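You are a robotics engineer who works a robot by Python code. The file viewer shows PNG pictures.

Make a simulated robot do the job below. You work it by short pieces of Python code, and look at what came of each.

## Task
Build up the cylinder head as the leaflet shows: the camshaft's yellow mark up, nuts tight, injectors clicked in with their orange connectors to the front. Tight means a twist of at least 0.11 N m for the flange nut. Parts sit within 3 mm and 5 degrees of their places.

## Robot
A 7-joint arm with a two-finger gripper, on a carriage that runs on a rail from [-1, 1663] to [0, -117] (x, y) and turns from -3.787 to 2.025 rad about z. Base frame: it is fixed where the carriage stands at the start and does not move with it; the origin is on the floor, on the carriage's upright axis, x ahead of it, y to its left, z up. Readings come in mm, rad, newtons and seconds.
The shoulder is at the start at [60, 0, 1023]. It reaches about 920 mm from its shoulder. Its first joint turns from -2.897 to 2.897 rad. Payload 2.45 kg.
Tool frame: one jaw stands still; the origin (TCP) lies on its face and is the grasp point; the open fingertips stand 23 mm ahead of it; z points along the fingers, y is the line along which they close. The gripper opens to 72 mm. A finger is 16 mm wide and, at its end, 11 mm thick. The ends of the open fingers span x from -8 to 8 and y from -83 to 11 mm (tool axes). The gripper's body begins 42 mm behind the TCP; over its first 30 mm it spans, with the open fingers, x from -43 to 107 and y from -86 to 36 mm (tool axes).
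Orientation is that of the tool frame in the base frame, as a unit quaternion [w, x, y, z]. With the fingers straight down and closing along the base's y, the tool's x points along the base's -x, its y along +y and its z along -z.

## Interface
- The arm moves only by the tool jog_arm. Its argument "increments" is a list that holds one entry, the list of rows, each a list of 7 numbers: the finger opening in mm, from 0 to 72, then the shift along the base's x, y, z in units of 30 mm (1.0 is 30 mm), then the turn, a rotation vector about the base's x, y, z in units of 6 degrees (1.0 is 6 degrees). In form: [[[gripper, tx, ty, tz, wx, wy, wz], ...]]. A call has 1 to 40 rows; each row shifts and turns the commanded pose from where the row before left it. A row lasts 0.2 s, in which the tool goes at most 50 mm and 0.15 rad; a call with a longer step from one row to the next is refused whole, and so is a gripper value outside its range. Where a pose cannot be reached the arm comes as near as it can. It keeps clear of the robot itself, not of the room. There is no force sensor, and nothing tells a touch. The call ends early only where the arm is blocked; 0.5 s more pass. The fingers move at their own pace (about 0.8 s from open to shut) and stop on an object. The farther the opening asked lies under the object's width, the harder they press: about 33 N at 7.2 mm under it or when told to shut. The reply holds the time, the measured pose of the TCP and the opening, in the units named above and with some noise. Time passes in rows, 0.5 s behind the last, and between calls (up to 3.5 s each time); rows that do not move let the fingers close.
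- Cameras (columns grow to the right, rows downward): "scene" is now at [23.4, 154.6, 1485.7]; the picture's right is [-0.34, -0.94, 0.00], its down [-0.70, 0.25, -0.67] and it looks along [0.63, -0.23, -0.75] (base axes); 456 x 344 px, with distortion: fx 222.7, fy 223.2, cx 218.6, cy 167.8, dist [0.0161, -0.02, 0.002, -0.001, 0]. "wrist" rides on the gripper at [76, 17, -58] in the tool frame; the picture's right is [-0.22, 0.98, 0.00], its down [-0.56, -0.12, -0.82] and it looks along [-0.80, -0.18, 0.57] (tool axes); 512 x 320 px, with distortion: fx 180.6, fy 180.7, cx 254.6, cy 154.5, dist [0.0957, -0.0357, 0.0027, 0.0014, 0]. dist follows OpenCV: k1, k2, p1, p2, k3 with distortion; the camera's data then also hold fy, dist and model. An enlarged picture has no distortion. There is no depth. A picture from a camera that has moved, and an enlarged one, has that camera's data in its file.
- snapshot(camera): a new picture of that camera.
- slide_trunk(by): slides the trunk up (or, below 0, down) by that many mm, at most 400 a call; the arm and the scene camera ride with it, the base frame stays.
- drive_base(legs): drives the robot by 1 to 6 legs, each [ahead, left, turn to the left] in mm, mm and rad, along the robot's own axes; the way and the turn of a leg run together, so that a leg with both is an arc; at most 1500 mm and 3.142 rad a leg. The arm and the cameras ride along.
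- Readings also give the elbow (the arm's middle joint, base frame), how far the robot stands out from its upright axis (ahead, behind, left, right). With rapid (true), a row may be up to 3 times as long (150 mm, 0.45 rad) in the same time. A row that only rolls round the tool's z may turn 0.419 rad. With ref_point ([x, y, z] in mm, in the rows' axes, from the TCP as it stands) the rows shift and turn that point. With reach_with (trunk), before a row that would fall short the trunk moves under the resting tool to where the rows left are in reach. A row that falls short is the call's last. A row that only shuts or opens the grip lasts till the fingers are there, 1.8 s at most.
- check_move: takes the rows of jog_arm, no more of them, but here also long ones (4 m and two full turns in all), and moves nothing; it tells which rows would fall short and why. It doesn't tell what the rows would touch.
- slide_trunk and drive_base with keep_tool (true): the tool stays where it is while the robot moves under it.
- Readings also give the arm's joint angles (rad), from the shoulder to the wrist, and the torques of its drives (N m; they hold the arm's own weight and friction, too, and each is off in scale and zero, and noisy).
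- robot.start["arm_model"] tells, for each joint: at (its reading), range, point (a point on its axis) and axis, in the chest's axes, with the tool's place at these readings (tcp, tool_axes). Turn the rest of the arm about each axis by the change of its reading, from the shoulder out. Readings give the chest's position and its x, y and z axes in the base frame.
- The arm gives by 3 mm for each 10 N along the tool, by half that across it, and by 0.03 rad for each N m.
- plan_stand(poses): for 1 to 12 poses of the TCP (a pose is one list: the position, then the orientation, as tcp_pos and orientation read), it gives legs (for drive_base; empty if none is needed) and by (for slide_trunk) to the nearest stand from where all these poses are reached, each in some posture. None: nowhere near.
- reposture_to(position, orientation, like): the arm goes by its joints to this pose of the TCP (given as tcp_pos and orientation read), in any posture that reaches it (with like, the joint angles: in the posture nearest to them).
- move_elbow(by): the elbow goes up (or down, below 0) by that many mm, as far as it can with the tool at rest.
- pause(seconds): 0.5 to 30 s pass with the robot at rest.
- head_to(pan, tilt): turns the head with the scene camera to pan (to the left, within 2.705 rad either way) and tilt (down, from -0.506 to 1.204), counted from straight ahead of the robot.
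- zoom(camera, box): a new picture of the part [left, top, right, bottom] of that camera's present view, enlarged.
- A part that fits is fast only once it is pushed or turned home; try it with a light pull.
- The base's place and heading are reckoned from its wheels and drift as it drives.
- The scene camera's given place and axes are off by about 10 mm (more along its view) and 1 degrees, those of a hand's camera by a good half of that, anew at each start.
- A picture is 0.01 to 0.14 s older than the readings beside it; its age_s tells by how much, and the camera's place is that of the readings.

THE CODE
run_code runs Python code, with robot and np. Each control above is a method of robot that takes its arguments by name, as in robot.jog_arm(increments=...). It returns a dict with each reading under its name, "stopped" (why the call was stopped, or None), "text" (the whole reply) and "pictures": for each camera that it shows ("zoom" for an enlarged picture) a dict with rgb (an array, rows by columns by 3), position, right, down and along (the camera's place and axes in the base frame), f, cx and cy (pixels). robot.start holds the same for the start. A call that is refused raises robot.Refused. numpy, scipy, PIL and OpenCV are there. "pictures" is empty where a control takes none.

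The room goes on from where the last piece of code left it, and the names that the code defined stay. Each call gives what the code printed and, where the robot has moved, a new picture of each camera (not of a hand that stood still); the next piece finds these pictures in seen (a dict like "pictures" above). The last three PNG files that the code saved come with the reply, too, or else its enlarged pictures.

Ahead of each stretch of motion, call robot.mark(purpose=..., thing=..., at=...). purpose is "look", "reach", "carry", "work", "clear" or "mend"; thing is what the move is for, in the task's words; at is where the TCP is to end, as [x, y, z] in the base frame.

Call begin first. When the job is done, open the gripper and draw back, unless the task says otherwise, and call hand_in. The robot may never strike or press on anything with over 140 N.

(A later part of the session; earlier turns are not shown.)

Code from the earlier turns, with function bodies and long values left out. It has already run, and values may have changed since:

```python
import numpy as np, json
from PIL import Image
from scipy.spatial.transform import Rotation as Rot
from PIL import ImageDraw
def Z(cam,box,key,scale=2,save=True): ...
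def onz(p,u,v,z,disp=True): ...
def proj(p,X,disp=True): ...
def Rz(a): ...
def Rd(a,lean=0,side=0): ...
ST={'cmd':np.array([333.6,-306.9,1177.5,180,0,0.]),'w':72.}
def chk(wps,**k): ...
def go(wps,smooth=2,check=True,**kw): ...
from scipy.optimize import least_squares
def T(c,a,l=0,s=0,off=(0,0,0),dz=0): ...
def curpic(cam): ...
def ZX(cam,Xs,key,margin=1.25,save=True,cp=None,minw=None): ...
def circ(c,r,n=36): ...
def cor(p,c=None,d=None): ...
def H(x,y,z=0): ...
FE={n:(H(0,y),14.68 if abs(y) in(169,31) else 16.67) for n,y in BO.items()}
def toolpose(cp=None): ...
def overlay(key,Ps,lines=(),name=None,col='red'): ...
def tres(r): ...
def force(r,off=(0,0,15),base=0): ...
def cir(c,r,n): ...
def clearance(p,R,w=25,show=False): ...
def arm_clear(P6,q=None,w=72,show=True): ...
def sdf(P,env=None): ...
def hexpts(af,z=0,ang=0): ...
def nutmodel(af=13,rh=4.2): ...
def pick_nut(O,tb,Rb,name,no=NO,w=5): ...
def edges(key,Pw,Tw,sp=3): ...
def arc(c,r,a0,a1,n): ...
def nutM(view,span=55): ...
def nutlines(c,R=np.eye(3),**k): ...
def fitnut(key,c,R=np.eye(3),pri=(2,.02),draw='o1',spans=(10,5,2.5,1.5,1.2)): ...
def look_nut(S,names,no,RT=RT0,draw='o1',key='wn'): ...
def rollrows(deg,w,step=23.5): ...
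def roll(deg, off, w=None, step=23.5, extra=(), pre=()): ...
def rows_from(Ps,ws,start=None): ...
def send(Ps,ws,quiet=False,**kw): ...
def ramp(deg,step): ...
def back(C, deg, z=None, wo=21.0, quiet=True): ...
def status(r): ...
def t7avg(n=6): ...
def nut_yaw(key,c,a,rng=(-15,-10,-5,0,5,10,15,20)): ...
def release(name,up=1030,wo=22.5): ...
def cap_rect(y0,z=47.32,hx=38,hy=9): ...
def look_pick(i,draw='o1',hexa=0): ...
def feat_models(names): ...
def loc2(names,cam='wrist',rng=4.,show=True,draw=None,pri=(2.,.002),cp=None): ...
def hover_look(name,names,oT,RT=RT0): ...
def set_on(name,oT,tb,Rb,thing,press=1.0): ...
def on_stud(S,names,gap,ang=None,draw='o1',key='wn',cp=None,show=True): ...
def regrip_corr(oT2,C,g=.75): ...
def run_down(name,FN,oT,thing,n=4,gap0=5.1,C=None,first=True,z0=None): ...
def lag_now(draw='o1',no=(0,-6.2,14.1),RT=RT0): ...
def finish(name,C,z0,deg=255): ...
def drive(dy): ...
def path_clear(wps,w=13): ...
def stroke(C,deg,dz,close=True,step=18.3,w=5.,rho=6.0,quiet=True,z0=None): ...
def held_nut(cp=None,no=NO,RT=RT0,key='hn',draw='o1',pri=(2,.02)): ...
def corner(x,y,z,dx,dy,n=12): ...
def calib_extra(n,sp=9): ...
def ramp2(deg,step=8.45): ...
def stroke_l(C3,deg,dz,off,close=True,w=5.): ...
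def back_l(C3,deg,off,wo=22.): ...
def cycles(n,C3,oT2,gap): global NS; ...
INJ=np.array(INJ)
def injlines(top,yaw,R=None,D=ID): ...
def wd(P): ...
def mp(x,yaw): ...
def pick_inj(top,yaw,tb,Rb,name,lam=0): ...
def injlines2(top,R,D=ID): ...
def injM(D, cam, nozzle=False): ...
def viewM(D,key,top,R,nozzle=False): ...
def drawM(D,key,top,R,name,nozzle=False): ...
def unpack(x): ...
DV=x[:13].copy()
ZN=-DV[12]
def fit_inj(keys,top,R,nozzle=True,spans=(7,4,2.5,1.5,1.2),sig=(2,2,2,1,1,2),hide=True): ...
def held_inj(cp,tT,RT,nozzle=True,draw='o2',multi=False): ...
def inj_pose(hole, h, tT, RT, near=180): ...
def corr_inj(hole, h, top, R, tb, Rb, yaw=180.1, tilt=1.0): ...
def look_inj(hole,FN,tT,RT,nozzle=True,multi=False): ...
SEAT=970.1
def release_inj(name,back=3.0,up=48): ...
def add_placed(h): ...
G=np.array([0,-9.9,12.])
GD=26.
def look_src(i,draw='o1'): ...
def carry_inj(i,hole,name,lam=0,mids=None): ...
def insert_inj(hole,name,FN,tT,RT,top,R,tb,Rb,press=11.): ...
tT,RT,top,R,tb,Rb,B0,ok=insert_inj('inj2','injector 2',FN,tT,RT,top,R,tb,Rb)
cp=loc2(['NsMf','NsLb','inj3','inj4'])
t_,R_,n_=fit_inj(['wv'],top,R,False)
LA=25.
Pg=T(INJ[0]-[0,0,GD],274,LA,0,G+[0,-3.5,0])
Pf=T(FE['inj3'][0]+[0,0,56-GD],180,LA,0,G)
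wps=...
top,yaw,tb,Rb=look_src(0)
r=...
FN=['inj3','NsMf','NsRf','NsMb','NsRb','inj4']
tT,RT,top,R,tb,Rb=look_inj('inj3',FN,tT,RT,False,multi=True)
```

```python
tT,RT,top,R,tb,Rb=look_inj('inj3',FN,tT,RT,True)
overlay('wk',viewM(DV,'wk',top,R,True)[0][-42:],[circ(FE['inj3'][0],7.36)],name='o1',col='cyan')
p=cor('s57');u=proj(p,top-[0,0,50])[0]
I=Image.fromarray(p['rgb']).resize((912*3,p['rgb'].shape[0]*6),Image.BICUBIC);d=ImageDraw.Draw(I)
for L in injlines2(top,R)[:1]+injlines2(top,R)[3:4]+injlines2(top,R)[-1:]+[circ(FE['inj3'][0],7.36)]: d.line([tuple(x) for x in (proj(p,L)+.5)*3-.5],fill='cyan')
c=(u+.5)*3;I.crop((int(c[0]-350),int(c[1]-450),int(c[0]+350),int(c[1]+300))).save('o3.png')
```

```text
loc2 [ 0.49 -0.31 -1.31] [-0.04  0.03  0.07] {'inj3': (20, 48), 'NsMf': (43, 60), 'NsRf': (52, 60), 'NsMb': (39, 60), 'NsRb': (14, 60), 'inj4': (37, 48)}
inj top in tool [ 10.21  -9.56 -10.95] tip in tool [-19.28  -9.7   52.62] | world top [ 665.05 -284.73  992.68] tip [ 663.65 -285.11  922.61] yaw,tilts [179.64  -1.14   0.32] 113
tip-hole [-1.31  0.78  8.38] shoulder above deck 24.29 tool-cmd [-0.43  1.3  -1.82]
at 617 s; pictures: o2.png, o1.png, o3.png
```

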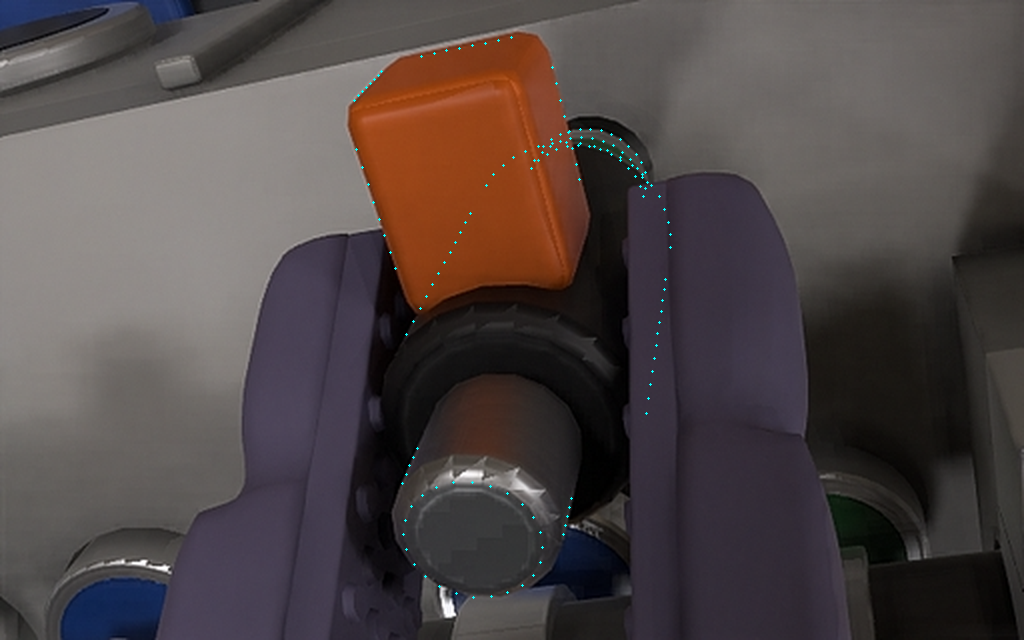

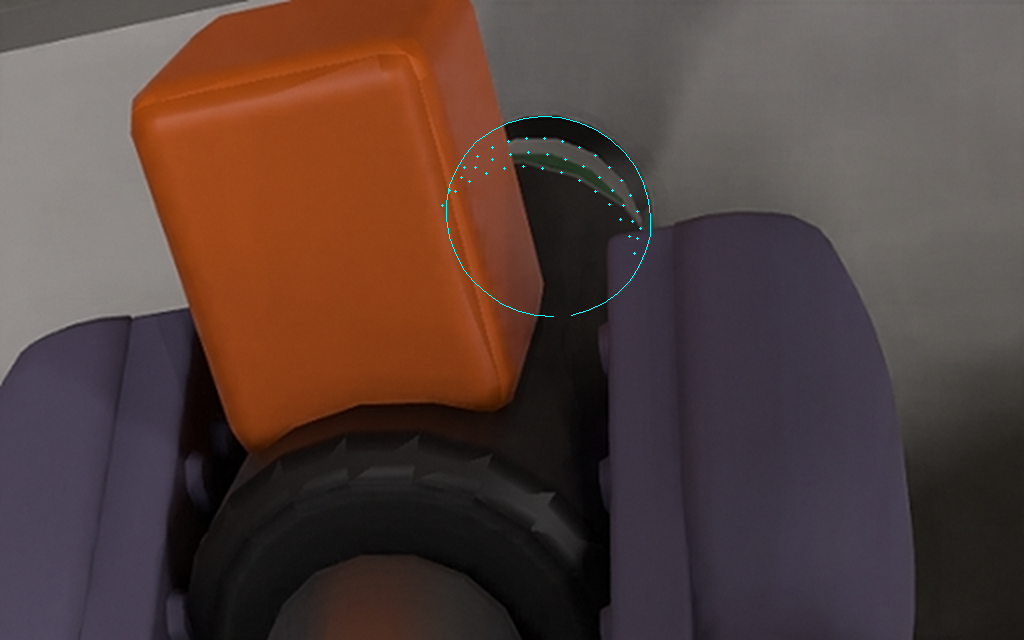

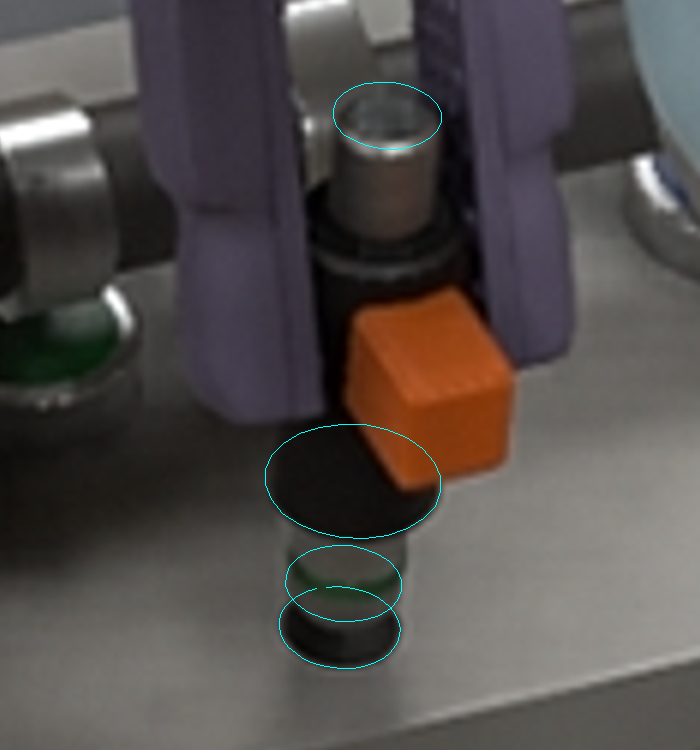

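```python
def insert_inj(hole,name,FN,tT,RT,top,R,tb,Rb,press=11.):
    P=corr_inj(hole,2.5,top,R,tb,Rb);r=go([(P,None,3.6)],smooth=1)
    tT,RT,top,R,tb,Rb=look_inj(hole,FN,tT,RT);B0=tres(r);off=tT+RT@[0,0,-62]
    e=FE[hole][0]-(top+R@[0,0,-ZN])
    if np.linalg.norm(e[:2])>1.0: print('off centre');return tT,RT,top,R,tb,Rb,B0,False
    drop=top[2]-SEAT;c0=ST['cmd'].copy()+[.8*e[0],.8*e[1],0,0,0,0]
    Cm=Rb@np.diag([.5,.5,1])@Rb.T;dv=np.r_[Cm@[0,0,1.],0,0,0]   # give of the arm under a vertical force
    r=go([(c0+[0,0,-7,0,0,0],None,3.5)],smooth=1);F=force(r,off,B0);print('F in',F)
    if F[0][2]>5.5: print('blocked');return tT,RT,top,R,tb,Rb,B0,False
    robot.mark(purpose='work',thing=name,at=[float(x) for x in c0[:3]-[0,0,drop]]);cs=c0+[0,0,-drop,0,0,0]
    r=go([(cs+[0,0,-.5,0,0,0],None,4.5),(cs-press*dv,None,3)],smooth=1);print('F press',force(r,off,B0))
    tT,RT,top,R,tb,Rb=look_inj(hole,FN[1:],tT,RT,False);z1=top[2];t1=tb.copy()
    if abs(z1-SEAT)>1.2: print('not home');return tT,RT,top,R,tb,Rb,B0,False
    r=go([(cs-dv,None,5.5),(cs+3.3*dv,None,2.2)],smooth=1);print('F pull',force(r,off,B0))
    tT,RT,top,R,tb,Rb=look_inj(hole,FN[1:],tT,RT,False);print('moved on pull',round(top[2]-z1,2),tb-t1)
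    return tT,RT,top,R,tb,Rb,B0,abs(top[2]-z1)<.6
FN=['inj3','NsMf','NsRf','NsMb','inj4']
tT,RT,top,R,tb,Rb,B0,ok=insert_inj('inj3','injector 3',FN,tT,RT,top,R,tb,Rb);print(ok)
```

```text
t 617.5 meas [ 669.5 -277.7  971.6] [179.19  24.71  -0.06] err [-0.62 -0.05 -2.82  0.01  0.04 -0.03] w 19.5 stop None
   q [0.419, 1.223, 0.562, 0.782, -1.255, 2.068, -0.696] tau [1.55, -30.66, 3.07, -6.5, -0.14, 0.37, 0.08] chest [-0.3, -113.3, 1102.7]
loc2 [-0.16  0.67 -1.05] [0.03 0.17 0.16] {'inj3': (20, 48), 'NsMf': (46, 60), 'NsRf': (54, 60), 'NsMb': (37, 60), 'inj4': (33, 48)}
inj top in tool [  9.34 -10.04 -10.4 ] tip in tool [-18.95  -9.27  53.72] | world top [ 665.4  -287.04  985.2 ] tip [ 664.28 -286.16  915.14] yaw,tilts [179.77  -0.92  -0.71] 124
tip-hole [-0.68 -0.26  0.91] shoulder above deck 16.81 tool-cmd [-0.45  0.61 -2.55]
t 618.4 meas [ 669.5 -276.6  966.4] [179.1   24.71  -0.15] err [-1.16  0.84 -1.02 -0.09  0.04 -0.13] w 19.5 stop None
   q [0.421, 1.232, 0.564, 0.784, -1.25, 2.054, -0.684] tau [1.29, -29.86, 2.76, -6.3, -0.29, 0.38, 0.1] chest [-0.3, -113.3, 1102.6]
F in (array([0.54, 0.45, 0.91]), 2.1)
t 619.8 meas [ 668.4 -277.2  957.4] [179.07  24.82  -0.03] err [-0.17  0.2   8.12 -0.12  0.15 -0.  ] w 19.5 stop None
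   q [0.417, 1.246, 0.559, 0.78, -1.243, 2.039, -0.675] tau [1.38, -16.54, 0.7, -2.25, -0.45, -0.25, 0.0] chest [-1.1, -113.1, 1102.9]
F press (array([ 3.26,  1.29, 20.41]), 6.1)
loc2 [ 0.84 -0.75 -0.99] [-0.    0.01  0.03] {'NsMf': (45, 60), 'NsRf': (54, 60), 'NsMb': (26, 60), 'inj4': (13, 48)}
inj top in tool [ 10.59  -9.47 -11.24] tip in tool [-19.19  -9.29  52.2 ] | world top [ 664.48 -285.7   971.29] tip [ 664.86 -285.43  901.21] yaw,tilts [-179.97    0.31   -0.22] 83
tip-hole [ -0.1    0.47 -13.02] shoulder above deck 2.89 tool-cmd [0.93 1.12 7.38]
t 620.8 meas [ 668.5 -277.2  957.4] [179.07  24.96  -0.03] err [-2.79  0.25 -4.93 -0.12  0.29 -0.  ] w 19.5 stop None
   q [0.417, 1.243, 0.555, 0.785, -1.237, 2.037, -0.675] tau [1.39, -36.54, 4.13, -9.47, -0.34, 0.22, 0.08] chest [0.2, -114.6, 1102.5]
F pull (array([-3.82,  0.59, -8.69]), 1.2)
loc2 [ 0.82 -0.68 -1.  ] [-0.02  0.01  0.01] {'NsMf': (41, 60), 'NsRf': (52, 60), 'NsMb': (28, 60), 'inj4': (19, 48)}
inj top in tool [ 10.46  -9.5  -11.12] tip in tool [-19.25  -9.33  52.35] | world top [ 664.62 -285.8   971.14] tip [ 664.82 -285.5   901.06] yaw,tilts [-179.92    0.17   -0.25] 79
tip-hole [ -0.13   0.4  -13.17] shoulder above deck 2.74 tool-cmd [-1.73  1.1  -5.66]
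moved on pull -0.16 [ 0.06 -0.06  0.01]
True
at 621 s; pictures: scene, wrist, o2.png, o1.png
```

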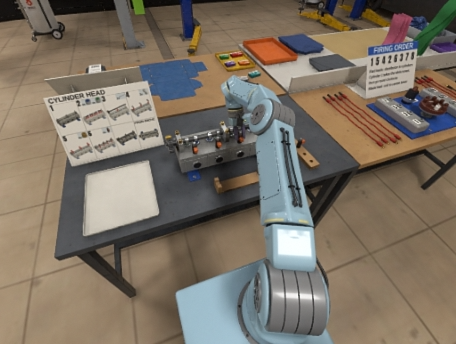

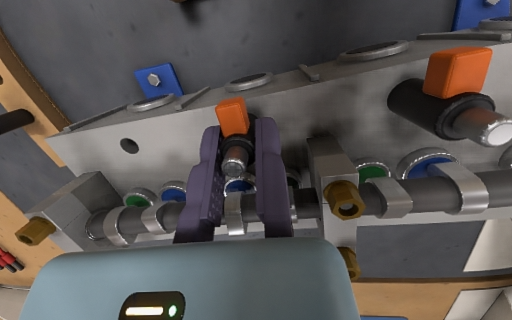

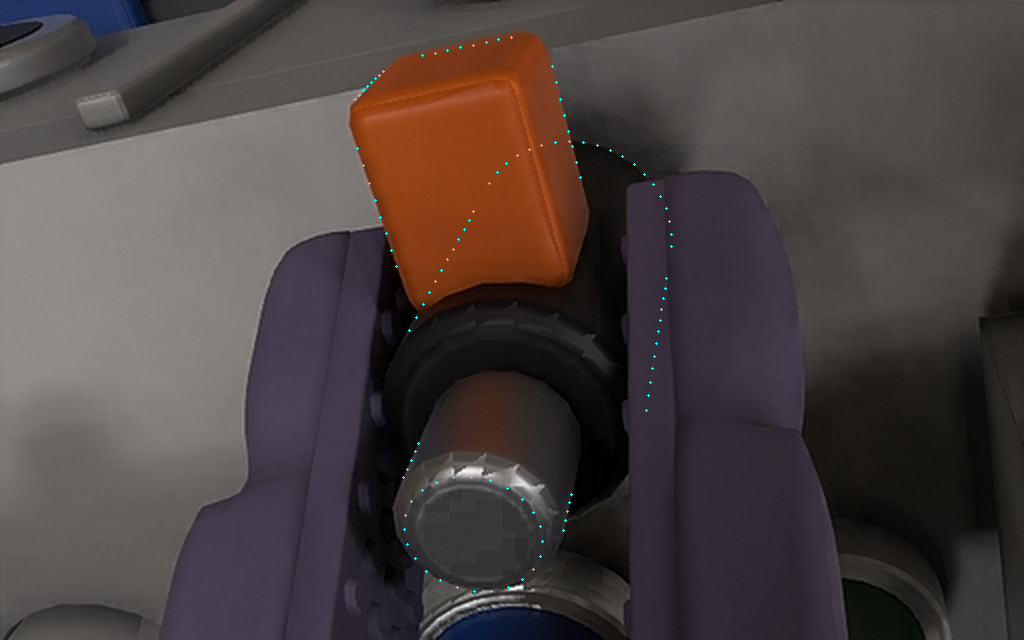

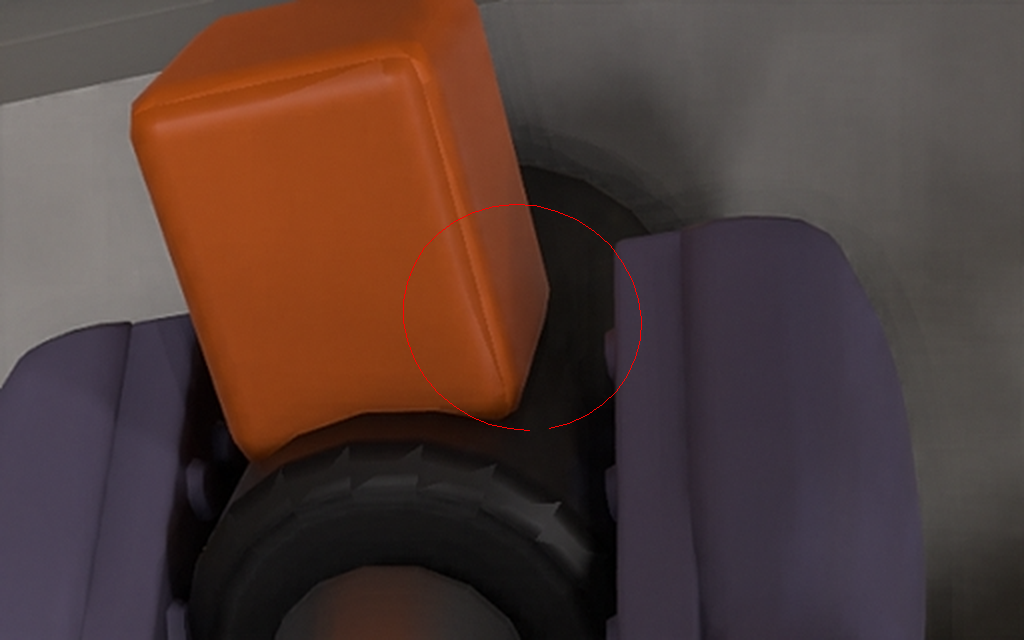

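```python
def scene_inj(holes,key='s58'):
    P=np.concatenate([np.r_[circ(FE[h][0],25),circ(FE[h][0]+[0,0,56],25)] for h in holes]);out=[]
    cs=curpic('scene')
    for h in holes:
        k=key+h;c=FE[h][0];ZX('scene',np.r_[circ(c,25),circ(c+[0,0,56],25)],k,cp=cs,save=False);p=cor(k);im=p['rgb'].astype(float)
        cc=c+[-17.5,0,55.5-26.3];u=proj(p,cc,False)[0]
        m=np.clip((im[...,0]-im[...,2]-.35*im[...,0])/(.2*im[...,0]+8),0,1)*np.clip((im[...,0]-1.45*im[...,1])/12,0,1)
        yy,xx=np.mgrid[:m.shape[0],:m.shape[1]];m*=np.hypot(xx-u[0],yy-u[1])<26
        w=np.array([(m*xx).sum(),(m*yy).sum()])/m.sum()
        J=np.c_[proj(p,cc+[0,1,0],False)[0]-u,proj(p,cc+[0,0,1],False)[0]-u]
        print(h,'connector offset (y,z)',np.linalg.solve(J,w-u),round(m.sum()))
scene_inj(['inj1','inj2','inj3'])
ZX('scene',np.r_[circ(FE['inj2'][0],25),circ(FE['inj3'][0]+[0,0,50],25)],'s58')
```

```text
inj1 connector offset (y,z) [0.19 1.09] 807
inj2 connector offset (y,z) [0.53 1.01] 786
inj3 connector offset (y,z) [0.72 1.75] 781
at 621 s; pictures: s58.png
```

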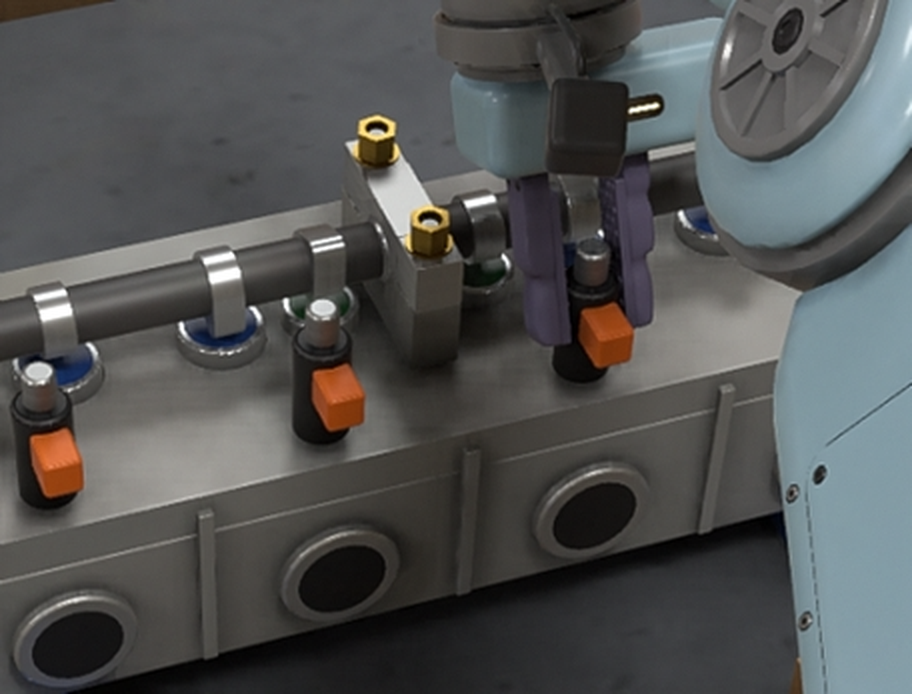

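```python
cw_=loc2(['NsMf','NsRf','NsMb','inj4'],show=False)
cs_=loc2(['NsMf','NsMb','NsLf','NsLb'],cam='scene',pri=(3.,.002))
def both(h,cw_,cs_,z=970.):
    c=FE[h][0];t0=np.r_[c[:2],z];R0_=Rz(np.pi);L=np.concatenate(injlines(t0,180))
    ZX('wrist',L,'bw',cp=cw_,save=False,margin=1.15);ZX('scene',L,'bs',cp=cs_,save=False)
    res=[fit_inj(['bw','bs'],t0+[0,0,dz],R0_,False,spans=(5,3,2,1.5,1.2)) for dz in (-1.5,-.7,0,.7,1.5)]
    for t_,R_,n_ in res: print(h,t_-[*c[:2],0],np.degrees(Rot.from_matrix(R_).as_euler('ZYX')),n_)
    return max(res,key=lambda t:t[2])
t_,R_,n_=both('inj2',cw_,cs_);drawM(DV,'bw',t_,R_,'o1')
t_,R_,n_=both('inj3',cw_,cs_);drawM(DV,'bw',t_,R_,'o2');drawM(DV,'bs',t_,R_,'o3')
```

```text
loc2 [-0.04 -0.63 -0.33] [ 0.01 -0.04 -0.03] {'NsMf': (42, 60), 'NsMb': (51, 60), 'NsLf': (48, 60), 'NsLb': (52, 60)}
inj2 [ -0.54  -0.72 970.06] [179.01   0.33  -0.79] 154
inj2 [ -0.54  -0.72 970.06] [179.01   0.33  -0.79] 153
inj2 [ -0.54  -0.72 970.06] [179.02   0.33  -0.78] 154
inj2 [ -0.48  -0.64 970.04] [179.14   0.26  -0.7 ] 152
inj2 [ -0.27  -0.24 970.04] [179.82   0.05  -0.2 ] 152
inj3 [ -0.79   0.37 970.67] [-179.59    0.62    0.29] 116
inj3 [ -0.2   -0.   970.75] [179.88  -0.06  -0.17] 135
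inj3 [ -0.2   -0.   970.75] [179.86  -0.07  -0.16] 135
inj3 [ -0.2   -0.   970.75] [179.88  -0.06  -0.17] 134
inj3 [ -0.21   0.   970.76] [179.86  -0.06  -0.16] 135
at 621 s; pictures: o1.png, o2.png, o3.png
```

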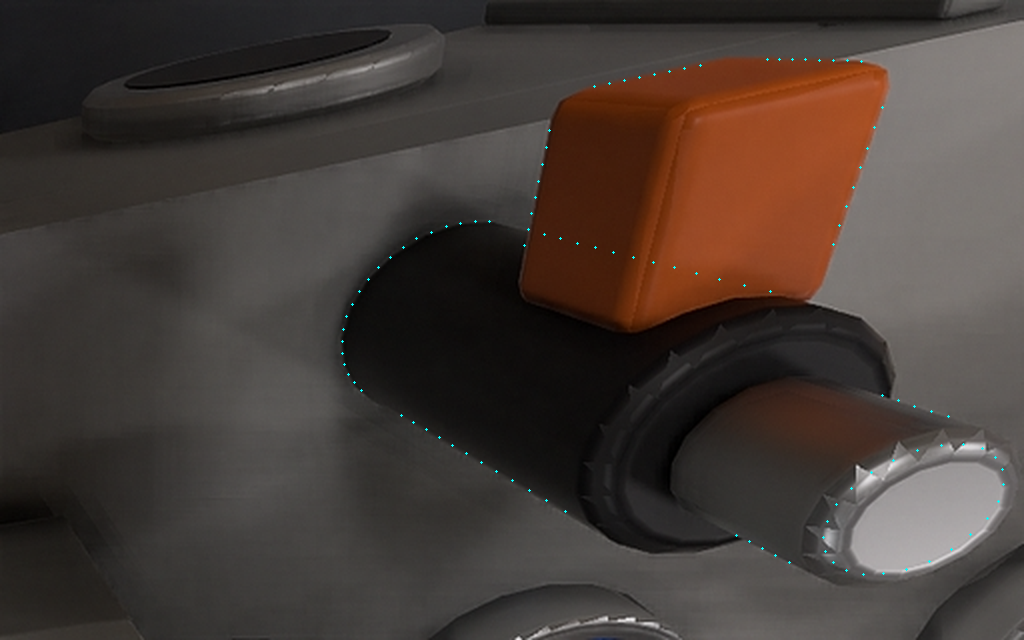

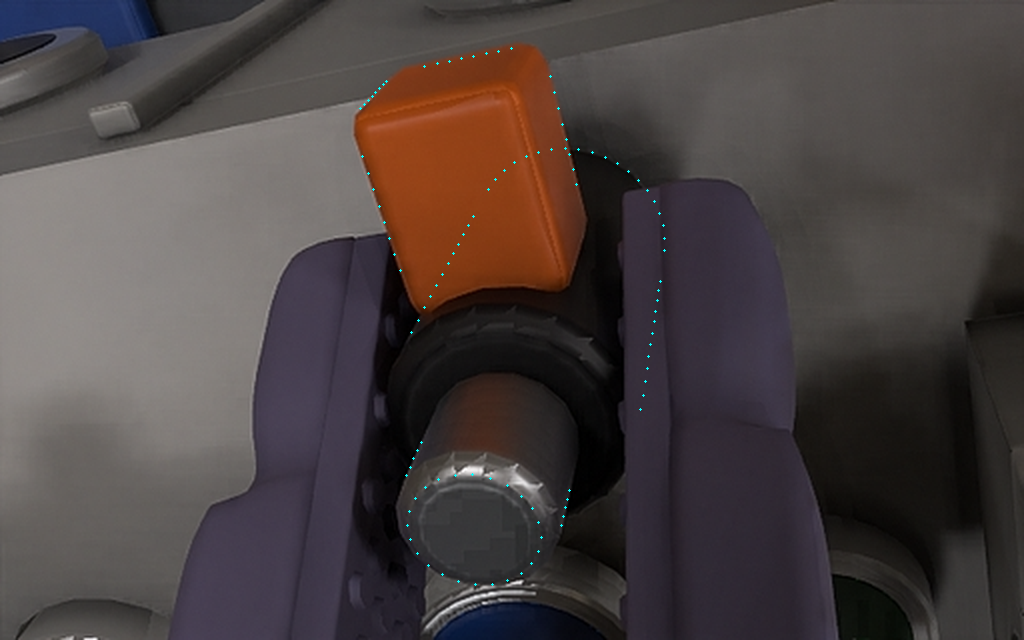

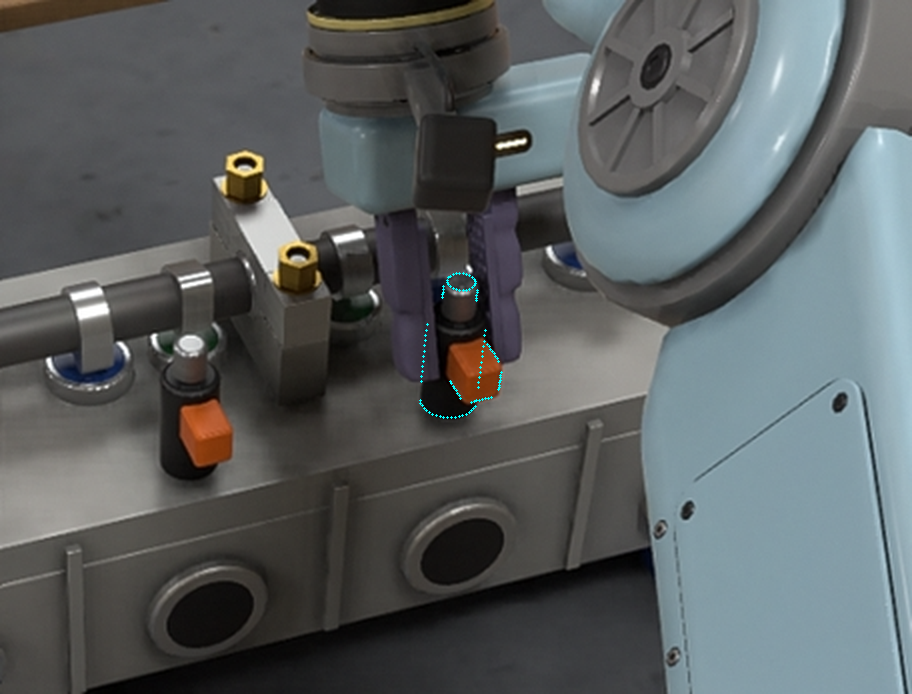

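```python
def release_inj(name,back=3.3,up=50):
    c0=ST['cmd'].copy();R=Rd(*c0[3:]);ty=R[:,1];c1=c0-back*np.r_[R@np.diag([.5,.5,1])@R.T@[0,0,1.],0,0,0]
    robot.mark(purpose='clear',thing=name,at=[float(x) for x in c1[:3]+ty*3+[0,0,up]])
    return go([(c1,None,4),(c1+[*(ty*1.5),0,0,0],29,2),(c1+[*(ty*3.3),0,0,0],29,2),(c1+[*(ty*3.3+[0,0,12]),0,0,0],29,12),(c1+[*(ty*3.3+[0,0,up]),0,0,0],29,20)],smooth=1)
r=release_inj('injector 3',4.);add_placed('inj3')
cp=loc2(['NsMf','NsRf','NsMb','inj4']);ZX('wrist',np.concatenate(injlines(top,180)),'wv',cp=cp,save=False,margin=1.1)
t_,R_,n_=fit_inj(['wv'],top,R,False);print('placed',t_,np.degrees(Rot.from_matrix(R_).as_euler('ZYX')),n_);drawM(DV,'wv',t_,R_,'o2')
tb,Rb=toolpose(cp);ST['cmd'][:3]=tb+[.3,0,1.]
LB=9.;Pg=T(INJ[1]-[0,0,GD],274,LB,0,G+[0,-3.5,0])
Pf=T(FE['inj4'][0]+[0,0,56-GD],180,LB,0,G);print(wd(Pg),wd(Pf));clearance(Pf[:3],Rd(*Pf[3:]),29,True)
robot.mark(purpose='reach',thing='injector 4',at=[float(x) for x in Pg[:3]])
wps=[(np.r_[655,-330,1020,192,23,0],29),(np.r_[630,-490,1015,243,14,0],29),(np.r_[Pg[0],Pg[1]+18,Pg[2]+85,269,LB,0],29),(Pg+[0,0,49,0,0,0],29,22)]
print(chk(wps+[(Pg,None)]),path_clear(wps,29));assert min(path_clear(wps,29))>7
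r=go(wps)
top,yaw,tb,Rb=look_src(1)
```

```text
t 622.5 meas [ 669.8 -274.2 1006.5] [179.07  24.82  -0.03] err [-0.78 -0.06 -2.18 -0.12  0.15 -0.  ] w 28.3 stop None
   q [0.407, 1.187, 0.559, 0.752, -1.288, 2.159, -0.757] tau [1.21, -30.15, 2.88, -6.28, -0.18, 0.24, 0.09] chest [0.2, -113.2, 1102.8]
loc2 [ 0.98  0.02 -0.14] [0.03 0.02 0.07] {'NsMf': (49, 60), 'NsRf': (55, 60), 'NsMb': (57, 60), 'inj4': (48, 48)}
placed [ 664.58 -285.72  970.13] [179.9    0.51   0.18] 60
717.2 687.6
{'body': (20.3, 'pedR'), 'box': (37.3, 'pedR'), 'ring': (54.3, 'pedR'), 'neck': (79.2, 'pedR'), 'wrist': (131.0, 'pedR'), 'cam': (74.9, 'Pinj3'), 'fing': (6.4, 'pedR')} wrist [ 695.42 -376.   1135.45]
('every row is in reach', 18) [13.7, 24.9, 49.5, 12.5]
t 626.1 meas [ 615.8 -591.8  913.7] [274.49   8.92  -0.19] err [-3.34 -0.7   0.33  0.49 -0.08 -0.19] w 28.3 stop None
   q [0.888, 1.361, 0.759, 0.682, -1.337, 1.435, -2.433] tau [1.53, -31.46, 3.87, -6.05, -0.21, -0.25, 0.08] chest [0.2, -113.1, 1102.5]
src [ 630.75 -592.77  878.61] [-1.89 -0.72  0.08] -86.25175091223332 76 tool-cmd [-2.52 -0.33 -0.66]
at 626 s; pictures: scene, wrist, o2.png, o1.png
```

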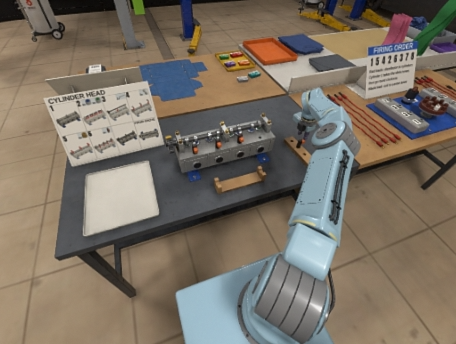

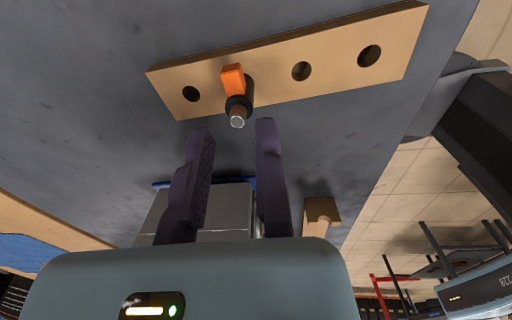

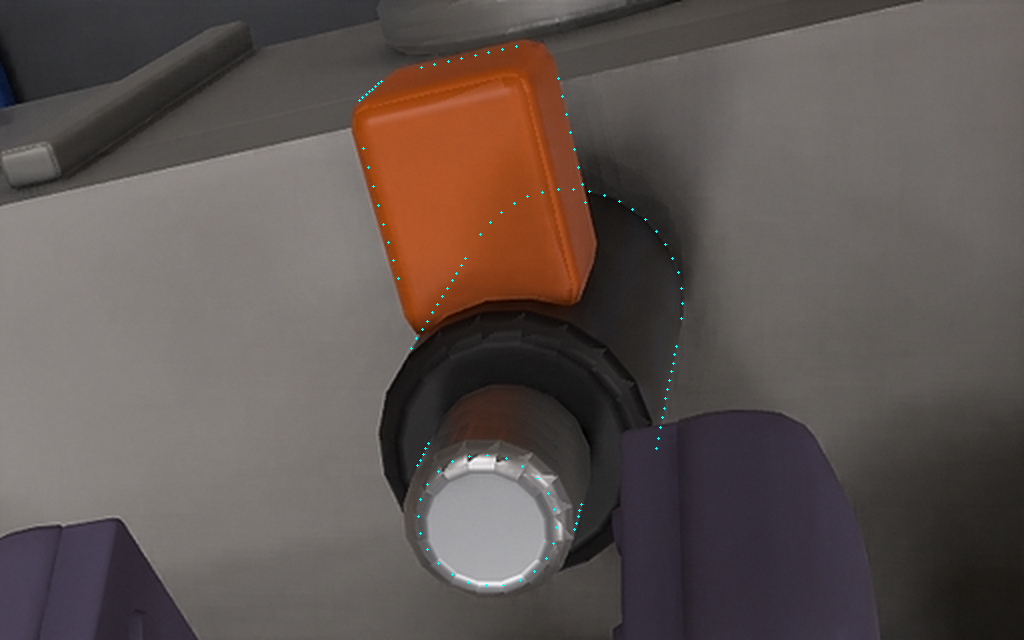

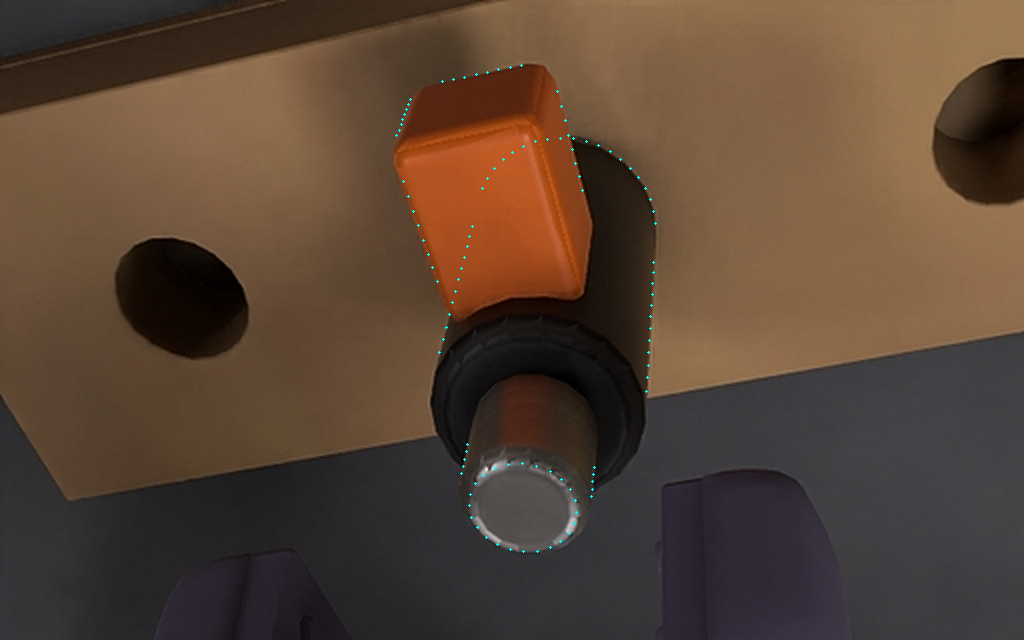

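```python
cp=curpic('wrist');hs=[]
for j in (0,2,3):
    c=np.r_[INJ[j][:2]+(top-INJ[1])[:2]+([-1.3,-.8] if j>1 else [0,0]),top[2]-54.2];ZX('wrist',circ(c,13),'hh%d'%j,cp=cp,save=False);hs.append((j,c))
xx=np.r_[np.zeros(3),4.2,7.4]
def hc(xx,j): return np.r_[top[:2],top[2]-54.2]+xx[:3]+50*(1-j)*np.array([np.cos(np.radians(xx[3])),np.sin(np.radians(xx[3])),0])
for sp in (14,8,4,2):
    E=[edges('hh%d'%j,cir(hc(xx,j),xx[4],40)[:,:3],cir(hc(xx,j),xx[4],40)[:,3:],sp) for j,_ in hs]
    xx=least_squares(lambda x:np.concatenate([((proj(cor('hh%d'%j),cir(hc(x,j),x[4],40)[:,:3],False)-e[0])*e[1]).sum(1)[e[2]] for (j,_),e in zip(hs,E)]),xx,loss='cauchy',f_scale=max(.5,sp/4)).x
print('holder top relative to shoulder',xx)
r=pick_inj(top,yaw,tb,Rb,'injector 4',LB);print(force(r))
r,tT,RT=carry_inj(1,'inj4','injector 4',LB,lambda c0,Ph:[(np.r_[622,-525,985,245,LB,0],None),(np.r_[634,-440,1003,208,LB,0],None)])
FN=['inj4','NsMf','NsRf','NsMb','NsRb','dRf']
tT,RT,top,R,tb,Rb=look_inj('inj4',FN,tT,RT,True,multi=True)
```

```text
holder top relative to shoulder [-0.12  0.5  -2.76  4.41  8.04]
t 628.0 meas [ 620.4 -593.   866. ] [273.17   8.85  -0.  ] err [-2.67 -1.78  0.88  0.11 -0.26 -0.06] w 19.9 stop None
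   q [0.857, 1.452, 0.737, 0.599, -1.326, 1.393, -2.414] tau [0.86, -30.86, 3.0, -6.32, -0.24, -0.24, 0.07] chest [0.2, -113.2, 1102.4]
(array([-0.13,  0.5 ,  0.94]), 2.0)
inj top in tool [  3.56  -9.73 -12.65] tip in tool [-7.26 -9.57 56.59] | world top [ 631.41 -593.01  878.9 ] tip [ 631.3  -593.14  808.82] yaw,tilts [-85.98  -0.1   -0.1 ] 99
('every row is in reach', 21) [42.7, 50.5, 74.9, 68.8, 37.2, 17.0, 16.1]
t 632.7 meas [ 664.  -376.9  983.1] [179.52   8.95   0.27] err [-2.84 -0.68  1.36  0.4   0.06  0.13] w 19.9 stop None
   q [0.658, 1.161, 0.705, 0.934, -1.199, 1.674, -0.569] tau [1.42, -29.6, 4.46, -6.12, -0.13, 0.15, 0.12] chest [0.3, -113.3, 1103.1]
loc2 [ 1.1  -0.76 -0.87] [-0.04  0.15  0.11] {'inj4': (26, 48), 'NsRf': (28, 60), 'NsMb': (58, 60), 'NsRb': (14, 60), 'dRf': (12, 24)}
inj top in tool [  3.51  -9.7  -12.63] tip in tool [-7.38 -9.65 56.6 ] | world top [ 663.98 -385.81  994.74] tip [ 663.94 -385.91  924.66] yaw,tilts [-179.5    -0.04    0.08] 174
tip-hole [-1.19 -0.02 10.43] shoulder above deck 26.34 tool-cmd [-1.28  0.07 -0.04]
at 633 s; pictures: scene, wrist, o2.png, o1.png
```

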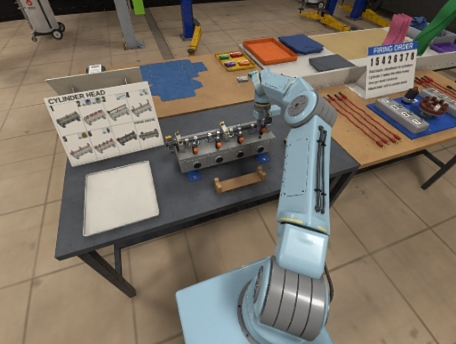

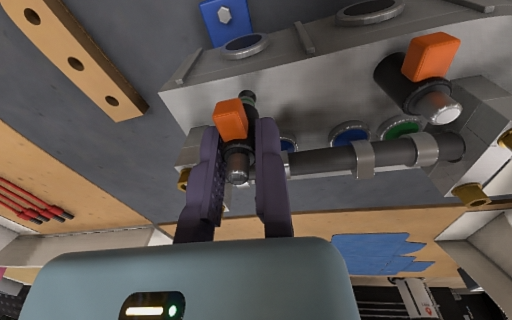

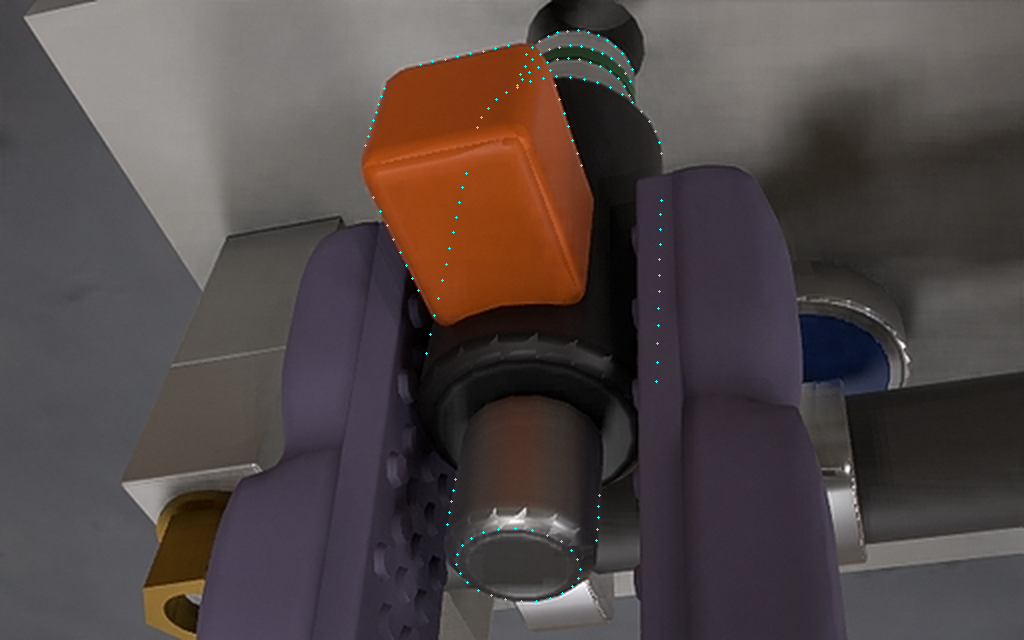

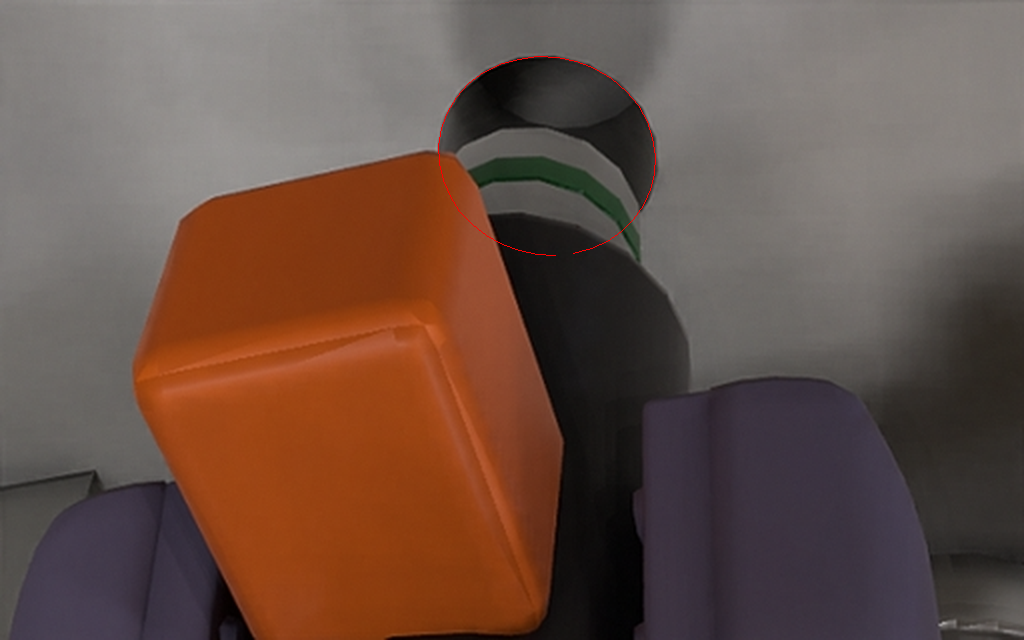

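```python
p=cor('wk');c=FE['inj4'][0]
for dep in (16,17,18,19,20,22): print(dep,round(np.linalg.norm(onz(p,572,127,c[2]-dep)[:2]-c[:2]),2),end='; ')
print()
FN=['inj4','NsMf','NsRf','NsMb','dRf']
tT,RT,top,R,tb,Rb,B0,ok=insert_inj('inj4','injector 4',FN,tT,RT,top,R,tb,Rb);print(ok)
```

```text
16 6.31; 17 6.84; 18 7.38; 19 7.92; 20 8.46; 22 9.54; 
t 633.6 meas [ 666.5 -375.9  975. ] [179.07   8.83   0.19] err [-1.57  0.39  1.18  0.33 -0.02  0.14] w 19.9 stop None
   q [0.656, 1.173, 0.702, 0.93, -1.196, 1.66, -0.555] tau [1.6, -29.62, 4.13, -6.3, -0.24, 0.11, 0.06] chest [0.3, -113.2, 1103.1]
loc2 [ 0.51  1.07 -0.65] [0.02 0.07 0.01] {'inj4': (21, 48), 'NsRf': (35, 60), 'NsMb': (59, 60), 'dRf': (12, 24)}
inj top in tool [  3.55  -9.67 -12.68] tip in tool [-7.36 -9.63 56.54] | world top [ 664.94 -386.12  986.39] tip [ 665.   -386.23  916.31] yaw,tilts [-179.89    0.05    0.09] 177
tip-hole [-0.13 -0.33  2.08] shoulder above deck 17.99 tool-cmd [-1.43 -0.2  -0.53]
t 634.5 meas [ 665.7 -377.   966.6] [179.07   8.95   0.19] err [-2.47 -0.97 -0.22  0.33  0.1   0.14] w 19.9 stop None
   q [0.656, 1.183, 0.7, 0.934, -1.194, 1.646, -0.546] tau [0.85, -29.56, 4.13, -6.41, -0.23, 0.06, 0.07] chest [0.4, -113.3, 1103.1]
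F in (array([-0.5 , -0.14,  0.15]), 1.8)
t 636.2 meas [ 665.4 -376.7  959.4] [179.06   8.83   0.3 ] err [-1.93 -0.67 12.74  0.32 -0.02  0.25] w 19.9 stop None
   q [0.653, 1.197, 0.693, 0.932, -1.19, 1.627, -0.536] tau [0.1, -14.09, 1.32, -1.5, 0.04, -0.66, 0.09] chest [-1.4, -112.9, 1102.9]
F press (array([-2.27, -0.18, 24.05]), 3.6)
loc2 [-0.33  1.41 -0.79] [ 0.08 -0.08 -0.15] {'NsRf': (37, 60), 'dRf': (24, 24)}
inj top in tool [  3.52  -9.79 -12.69] tip in tool [-7.33 -9.58 56.55] | world top [ 664.94 -386.03  970.2 ] tip [ 664.8  -386.42  900.12] yaw,tilts [179.99  -0.11   0.32] 94
tip-hole [ -0.33  -0.52 -14.11] shoulder above deck 1.8 tool-cmd [-0.76 -0.35 10.37]
t 637.2 meas [ 665.5 -376.8  959.4] [179.07   8.95   0.19] err [-2.93 -0.77 -1.39  0.33  0.1   0.14] w 19.9 stop None
   q [0.654, 1.19, 0.689, 0.939, -1.183, 1.625, -0.536] tau [0.84, -33.81, 5.13, -8.42, -0.2, -0.46, 0.07] chest [0.7, -113.5, 1103.4]
F pull (array([-3.62,  0.12, -5.14]), 2.5)
loc2 [-0.3   1.45 -0.84] [ 0.08 -0.08 -0.15] {'NsRf': (39, 60), 'dRf': (24, 24)}
inj top in tool [  3.55  -9.75 -12.7 ] tip in tool [-7.35 -9.58 56.53] | world top [ 665.03 -386.08  970.21] tip [ 664.83 -386.41  900.13] yaw,tilts [-179.98   -0.17    0.26] 95
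tip-hole [ -0.31  -0.51 -14.1 ] shoulder above deck 1.81 tool-cmd [-1.75 -0.42 -3.75]
moved on pull 0.01 [ 0.11 -0.07  0.01]
True
at 637 s; pictures: scene, wrist, o2.png, o1.png
```

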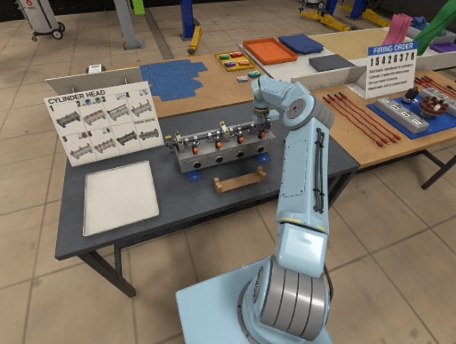

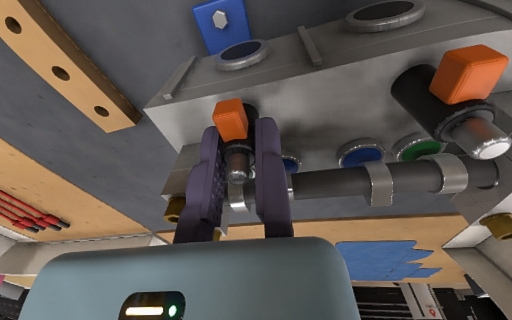

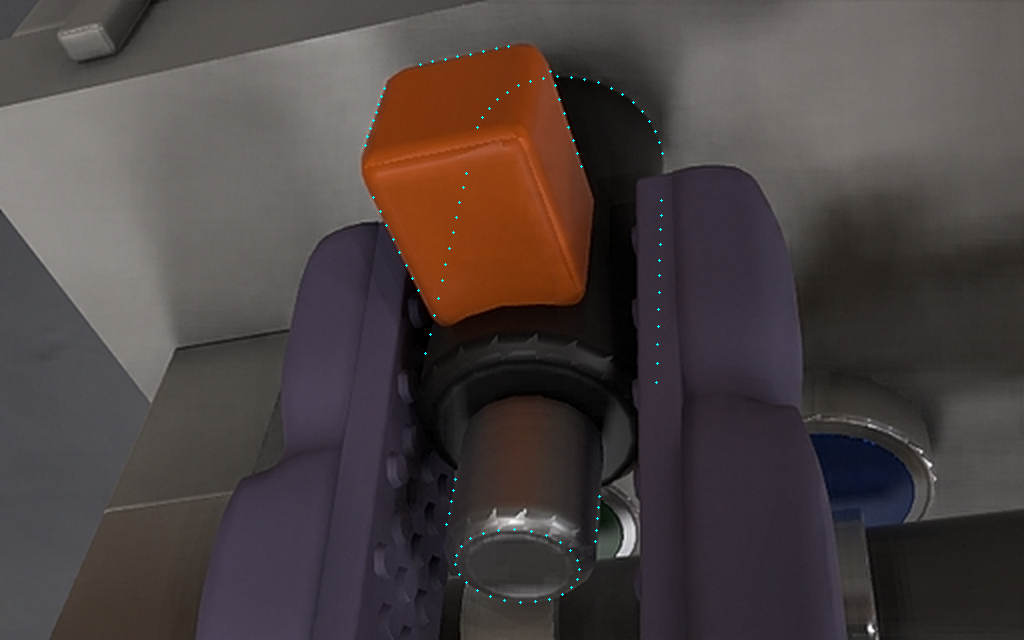

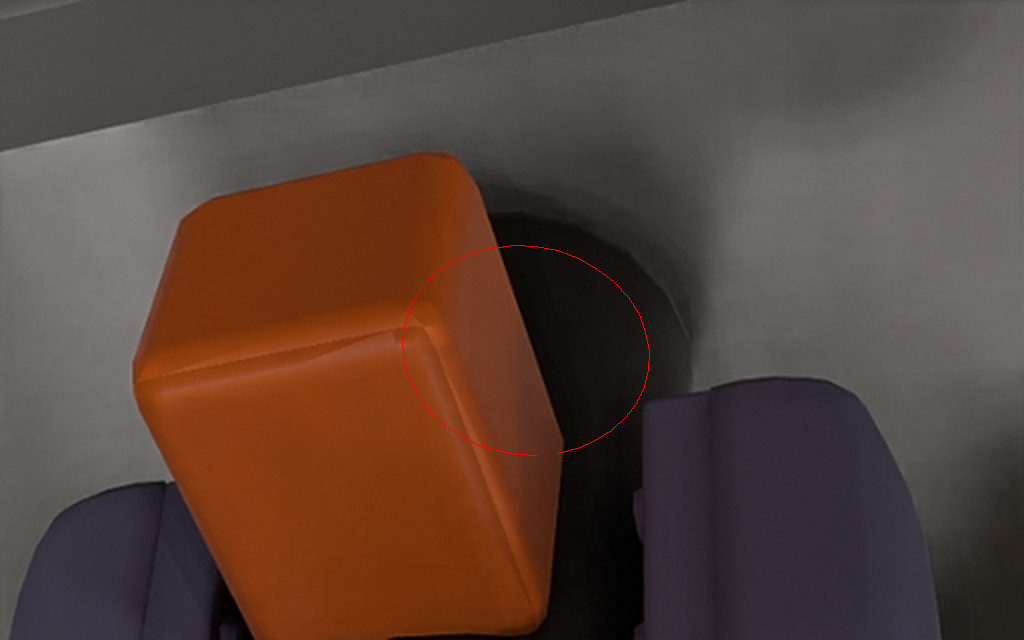

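```python
r=release_inj('injector 4',3.3);add_placed('inj4')
c0=ST['cmd'].copy();Pe=np.r_[575,-390,1085,180,4,0]
robot.mark(purpose='clear',thing='cylinder head',at=[float(x) for x in Pe[:3]])
wps=[(c0+[-15,0,28,0,0,0],40,30),(Pe,72,35)]
print(path_clear(wps,72))
r=go(wps)
ZX('scene',np.array([H(-80,255,0),H(60,-220,70),H(-80,-220,0),H(40,255,70)]),'s60',margin=1.1)
Z('wrist',[130,0,512,239],'w60')
```

```text
t 638.8 meas [ 665.3 -373.2 1008.6] [178.95   8.83   0.2 ] err [-2.95 -0.47  1.08  0.21 -0.02  0.15] w 28.2 stop None
   q [0.649, 1.127, 0.707, 0.915, -1.203, 1.73, -0.593] tau [0.64, -27.82, 3.78, -6.44, -0.22, 0.22, 0.05] chest [-0.1, -114.7, 1102.0]
[16.1, 46.1]
t 640.5 meas [ 572.2 -389.4 1084.7] [180.46   3.9    0.1 ] err [-2.8   0.6  -0.3   0.46 -0.1   0.1 ] w 72.1 stop None
   q [0.944, 0.846, 0.852, 1.375, -1.096, 1.518, -0.482] tau [1.13, -23.47, 4.22, -6.49, -0.28, 0.03, 0.07] chest [0.2, -114.6, 1102.3]
at 640 s; pictures: scene, wrist, s60.png, w60.png
```

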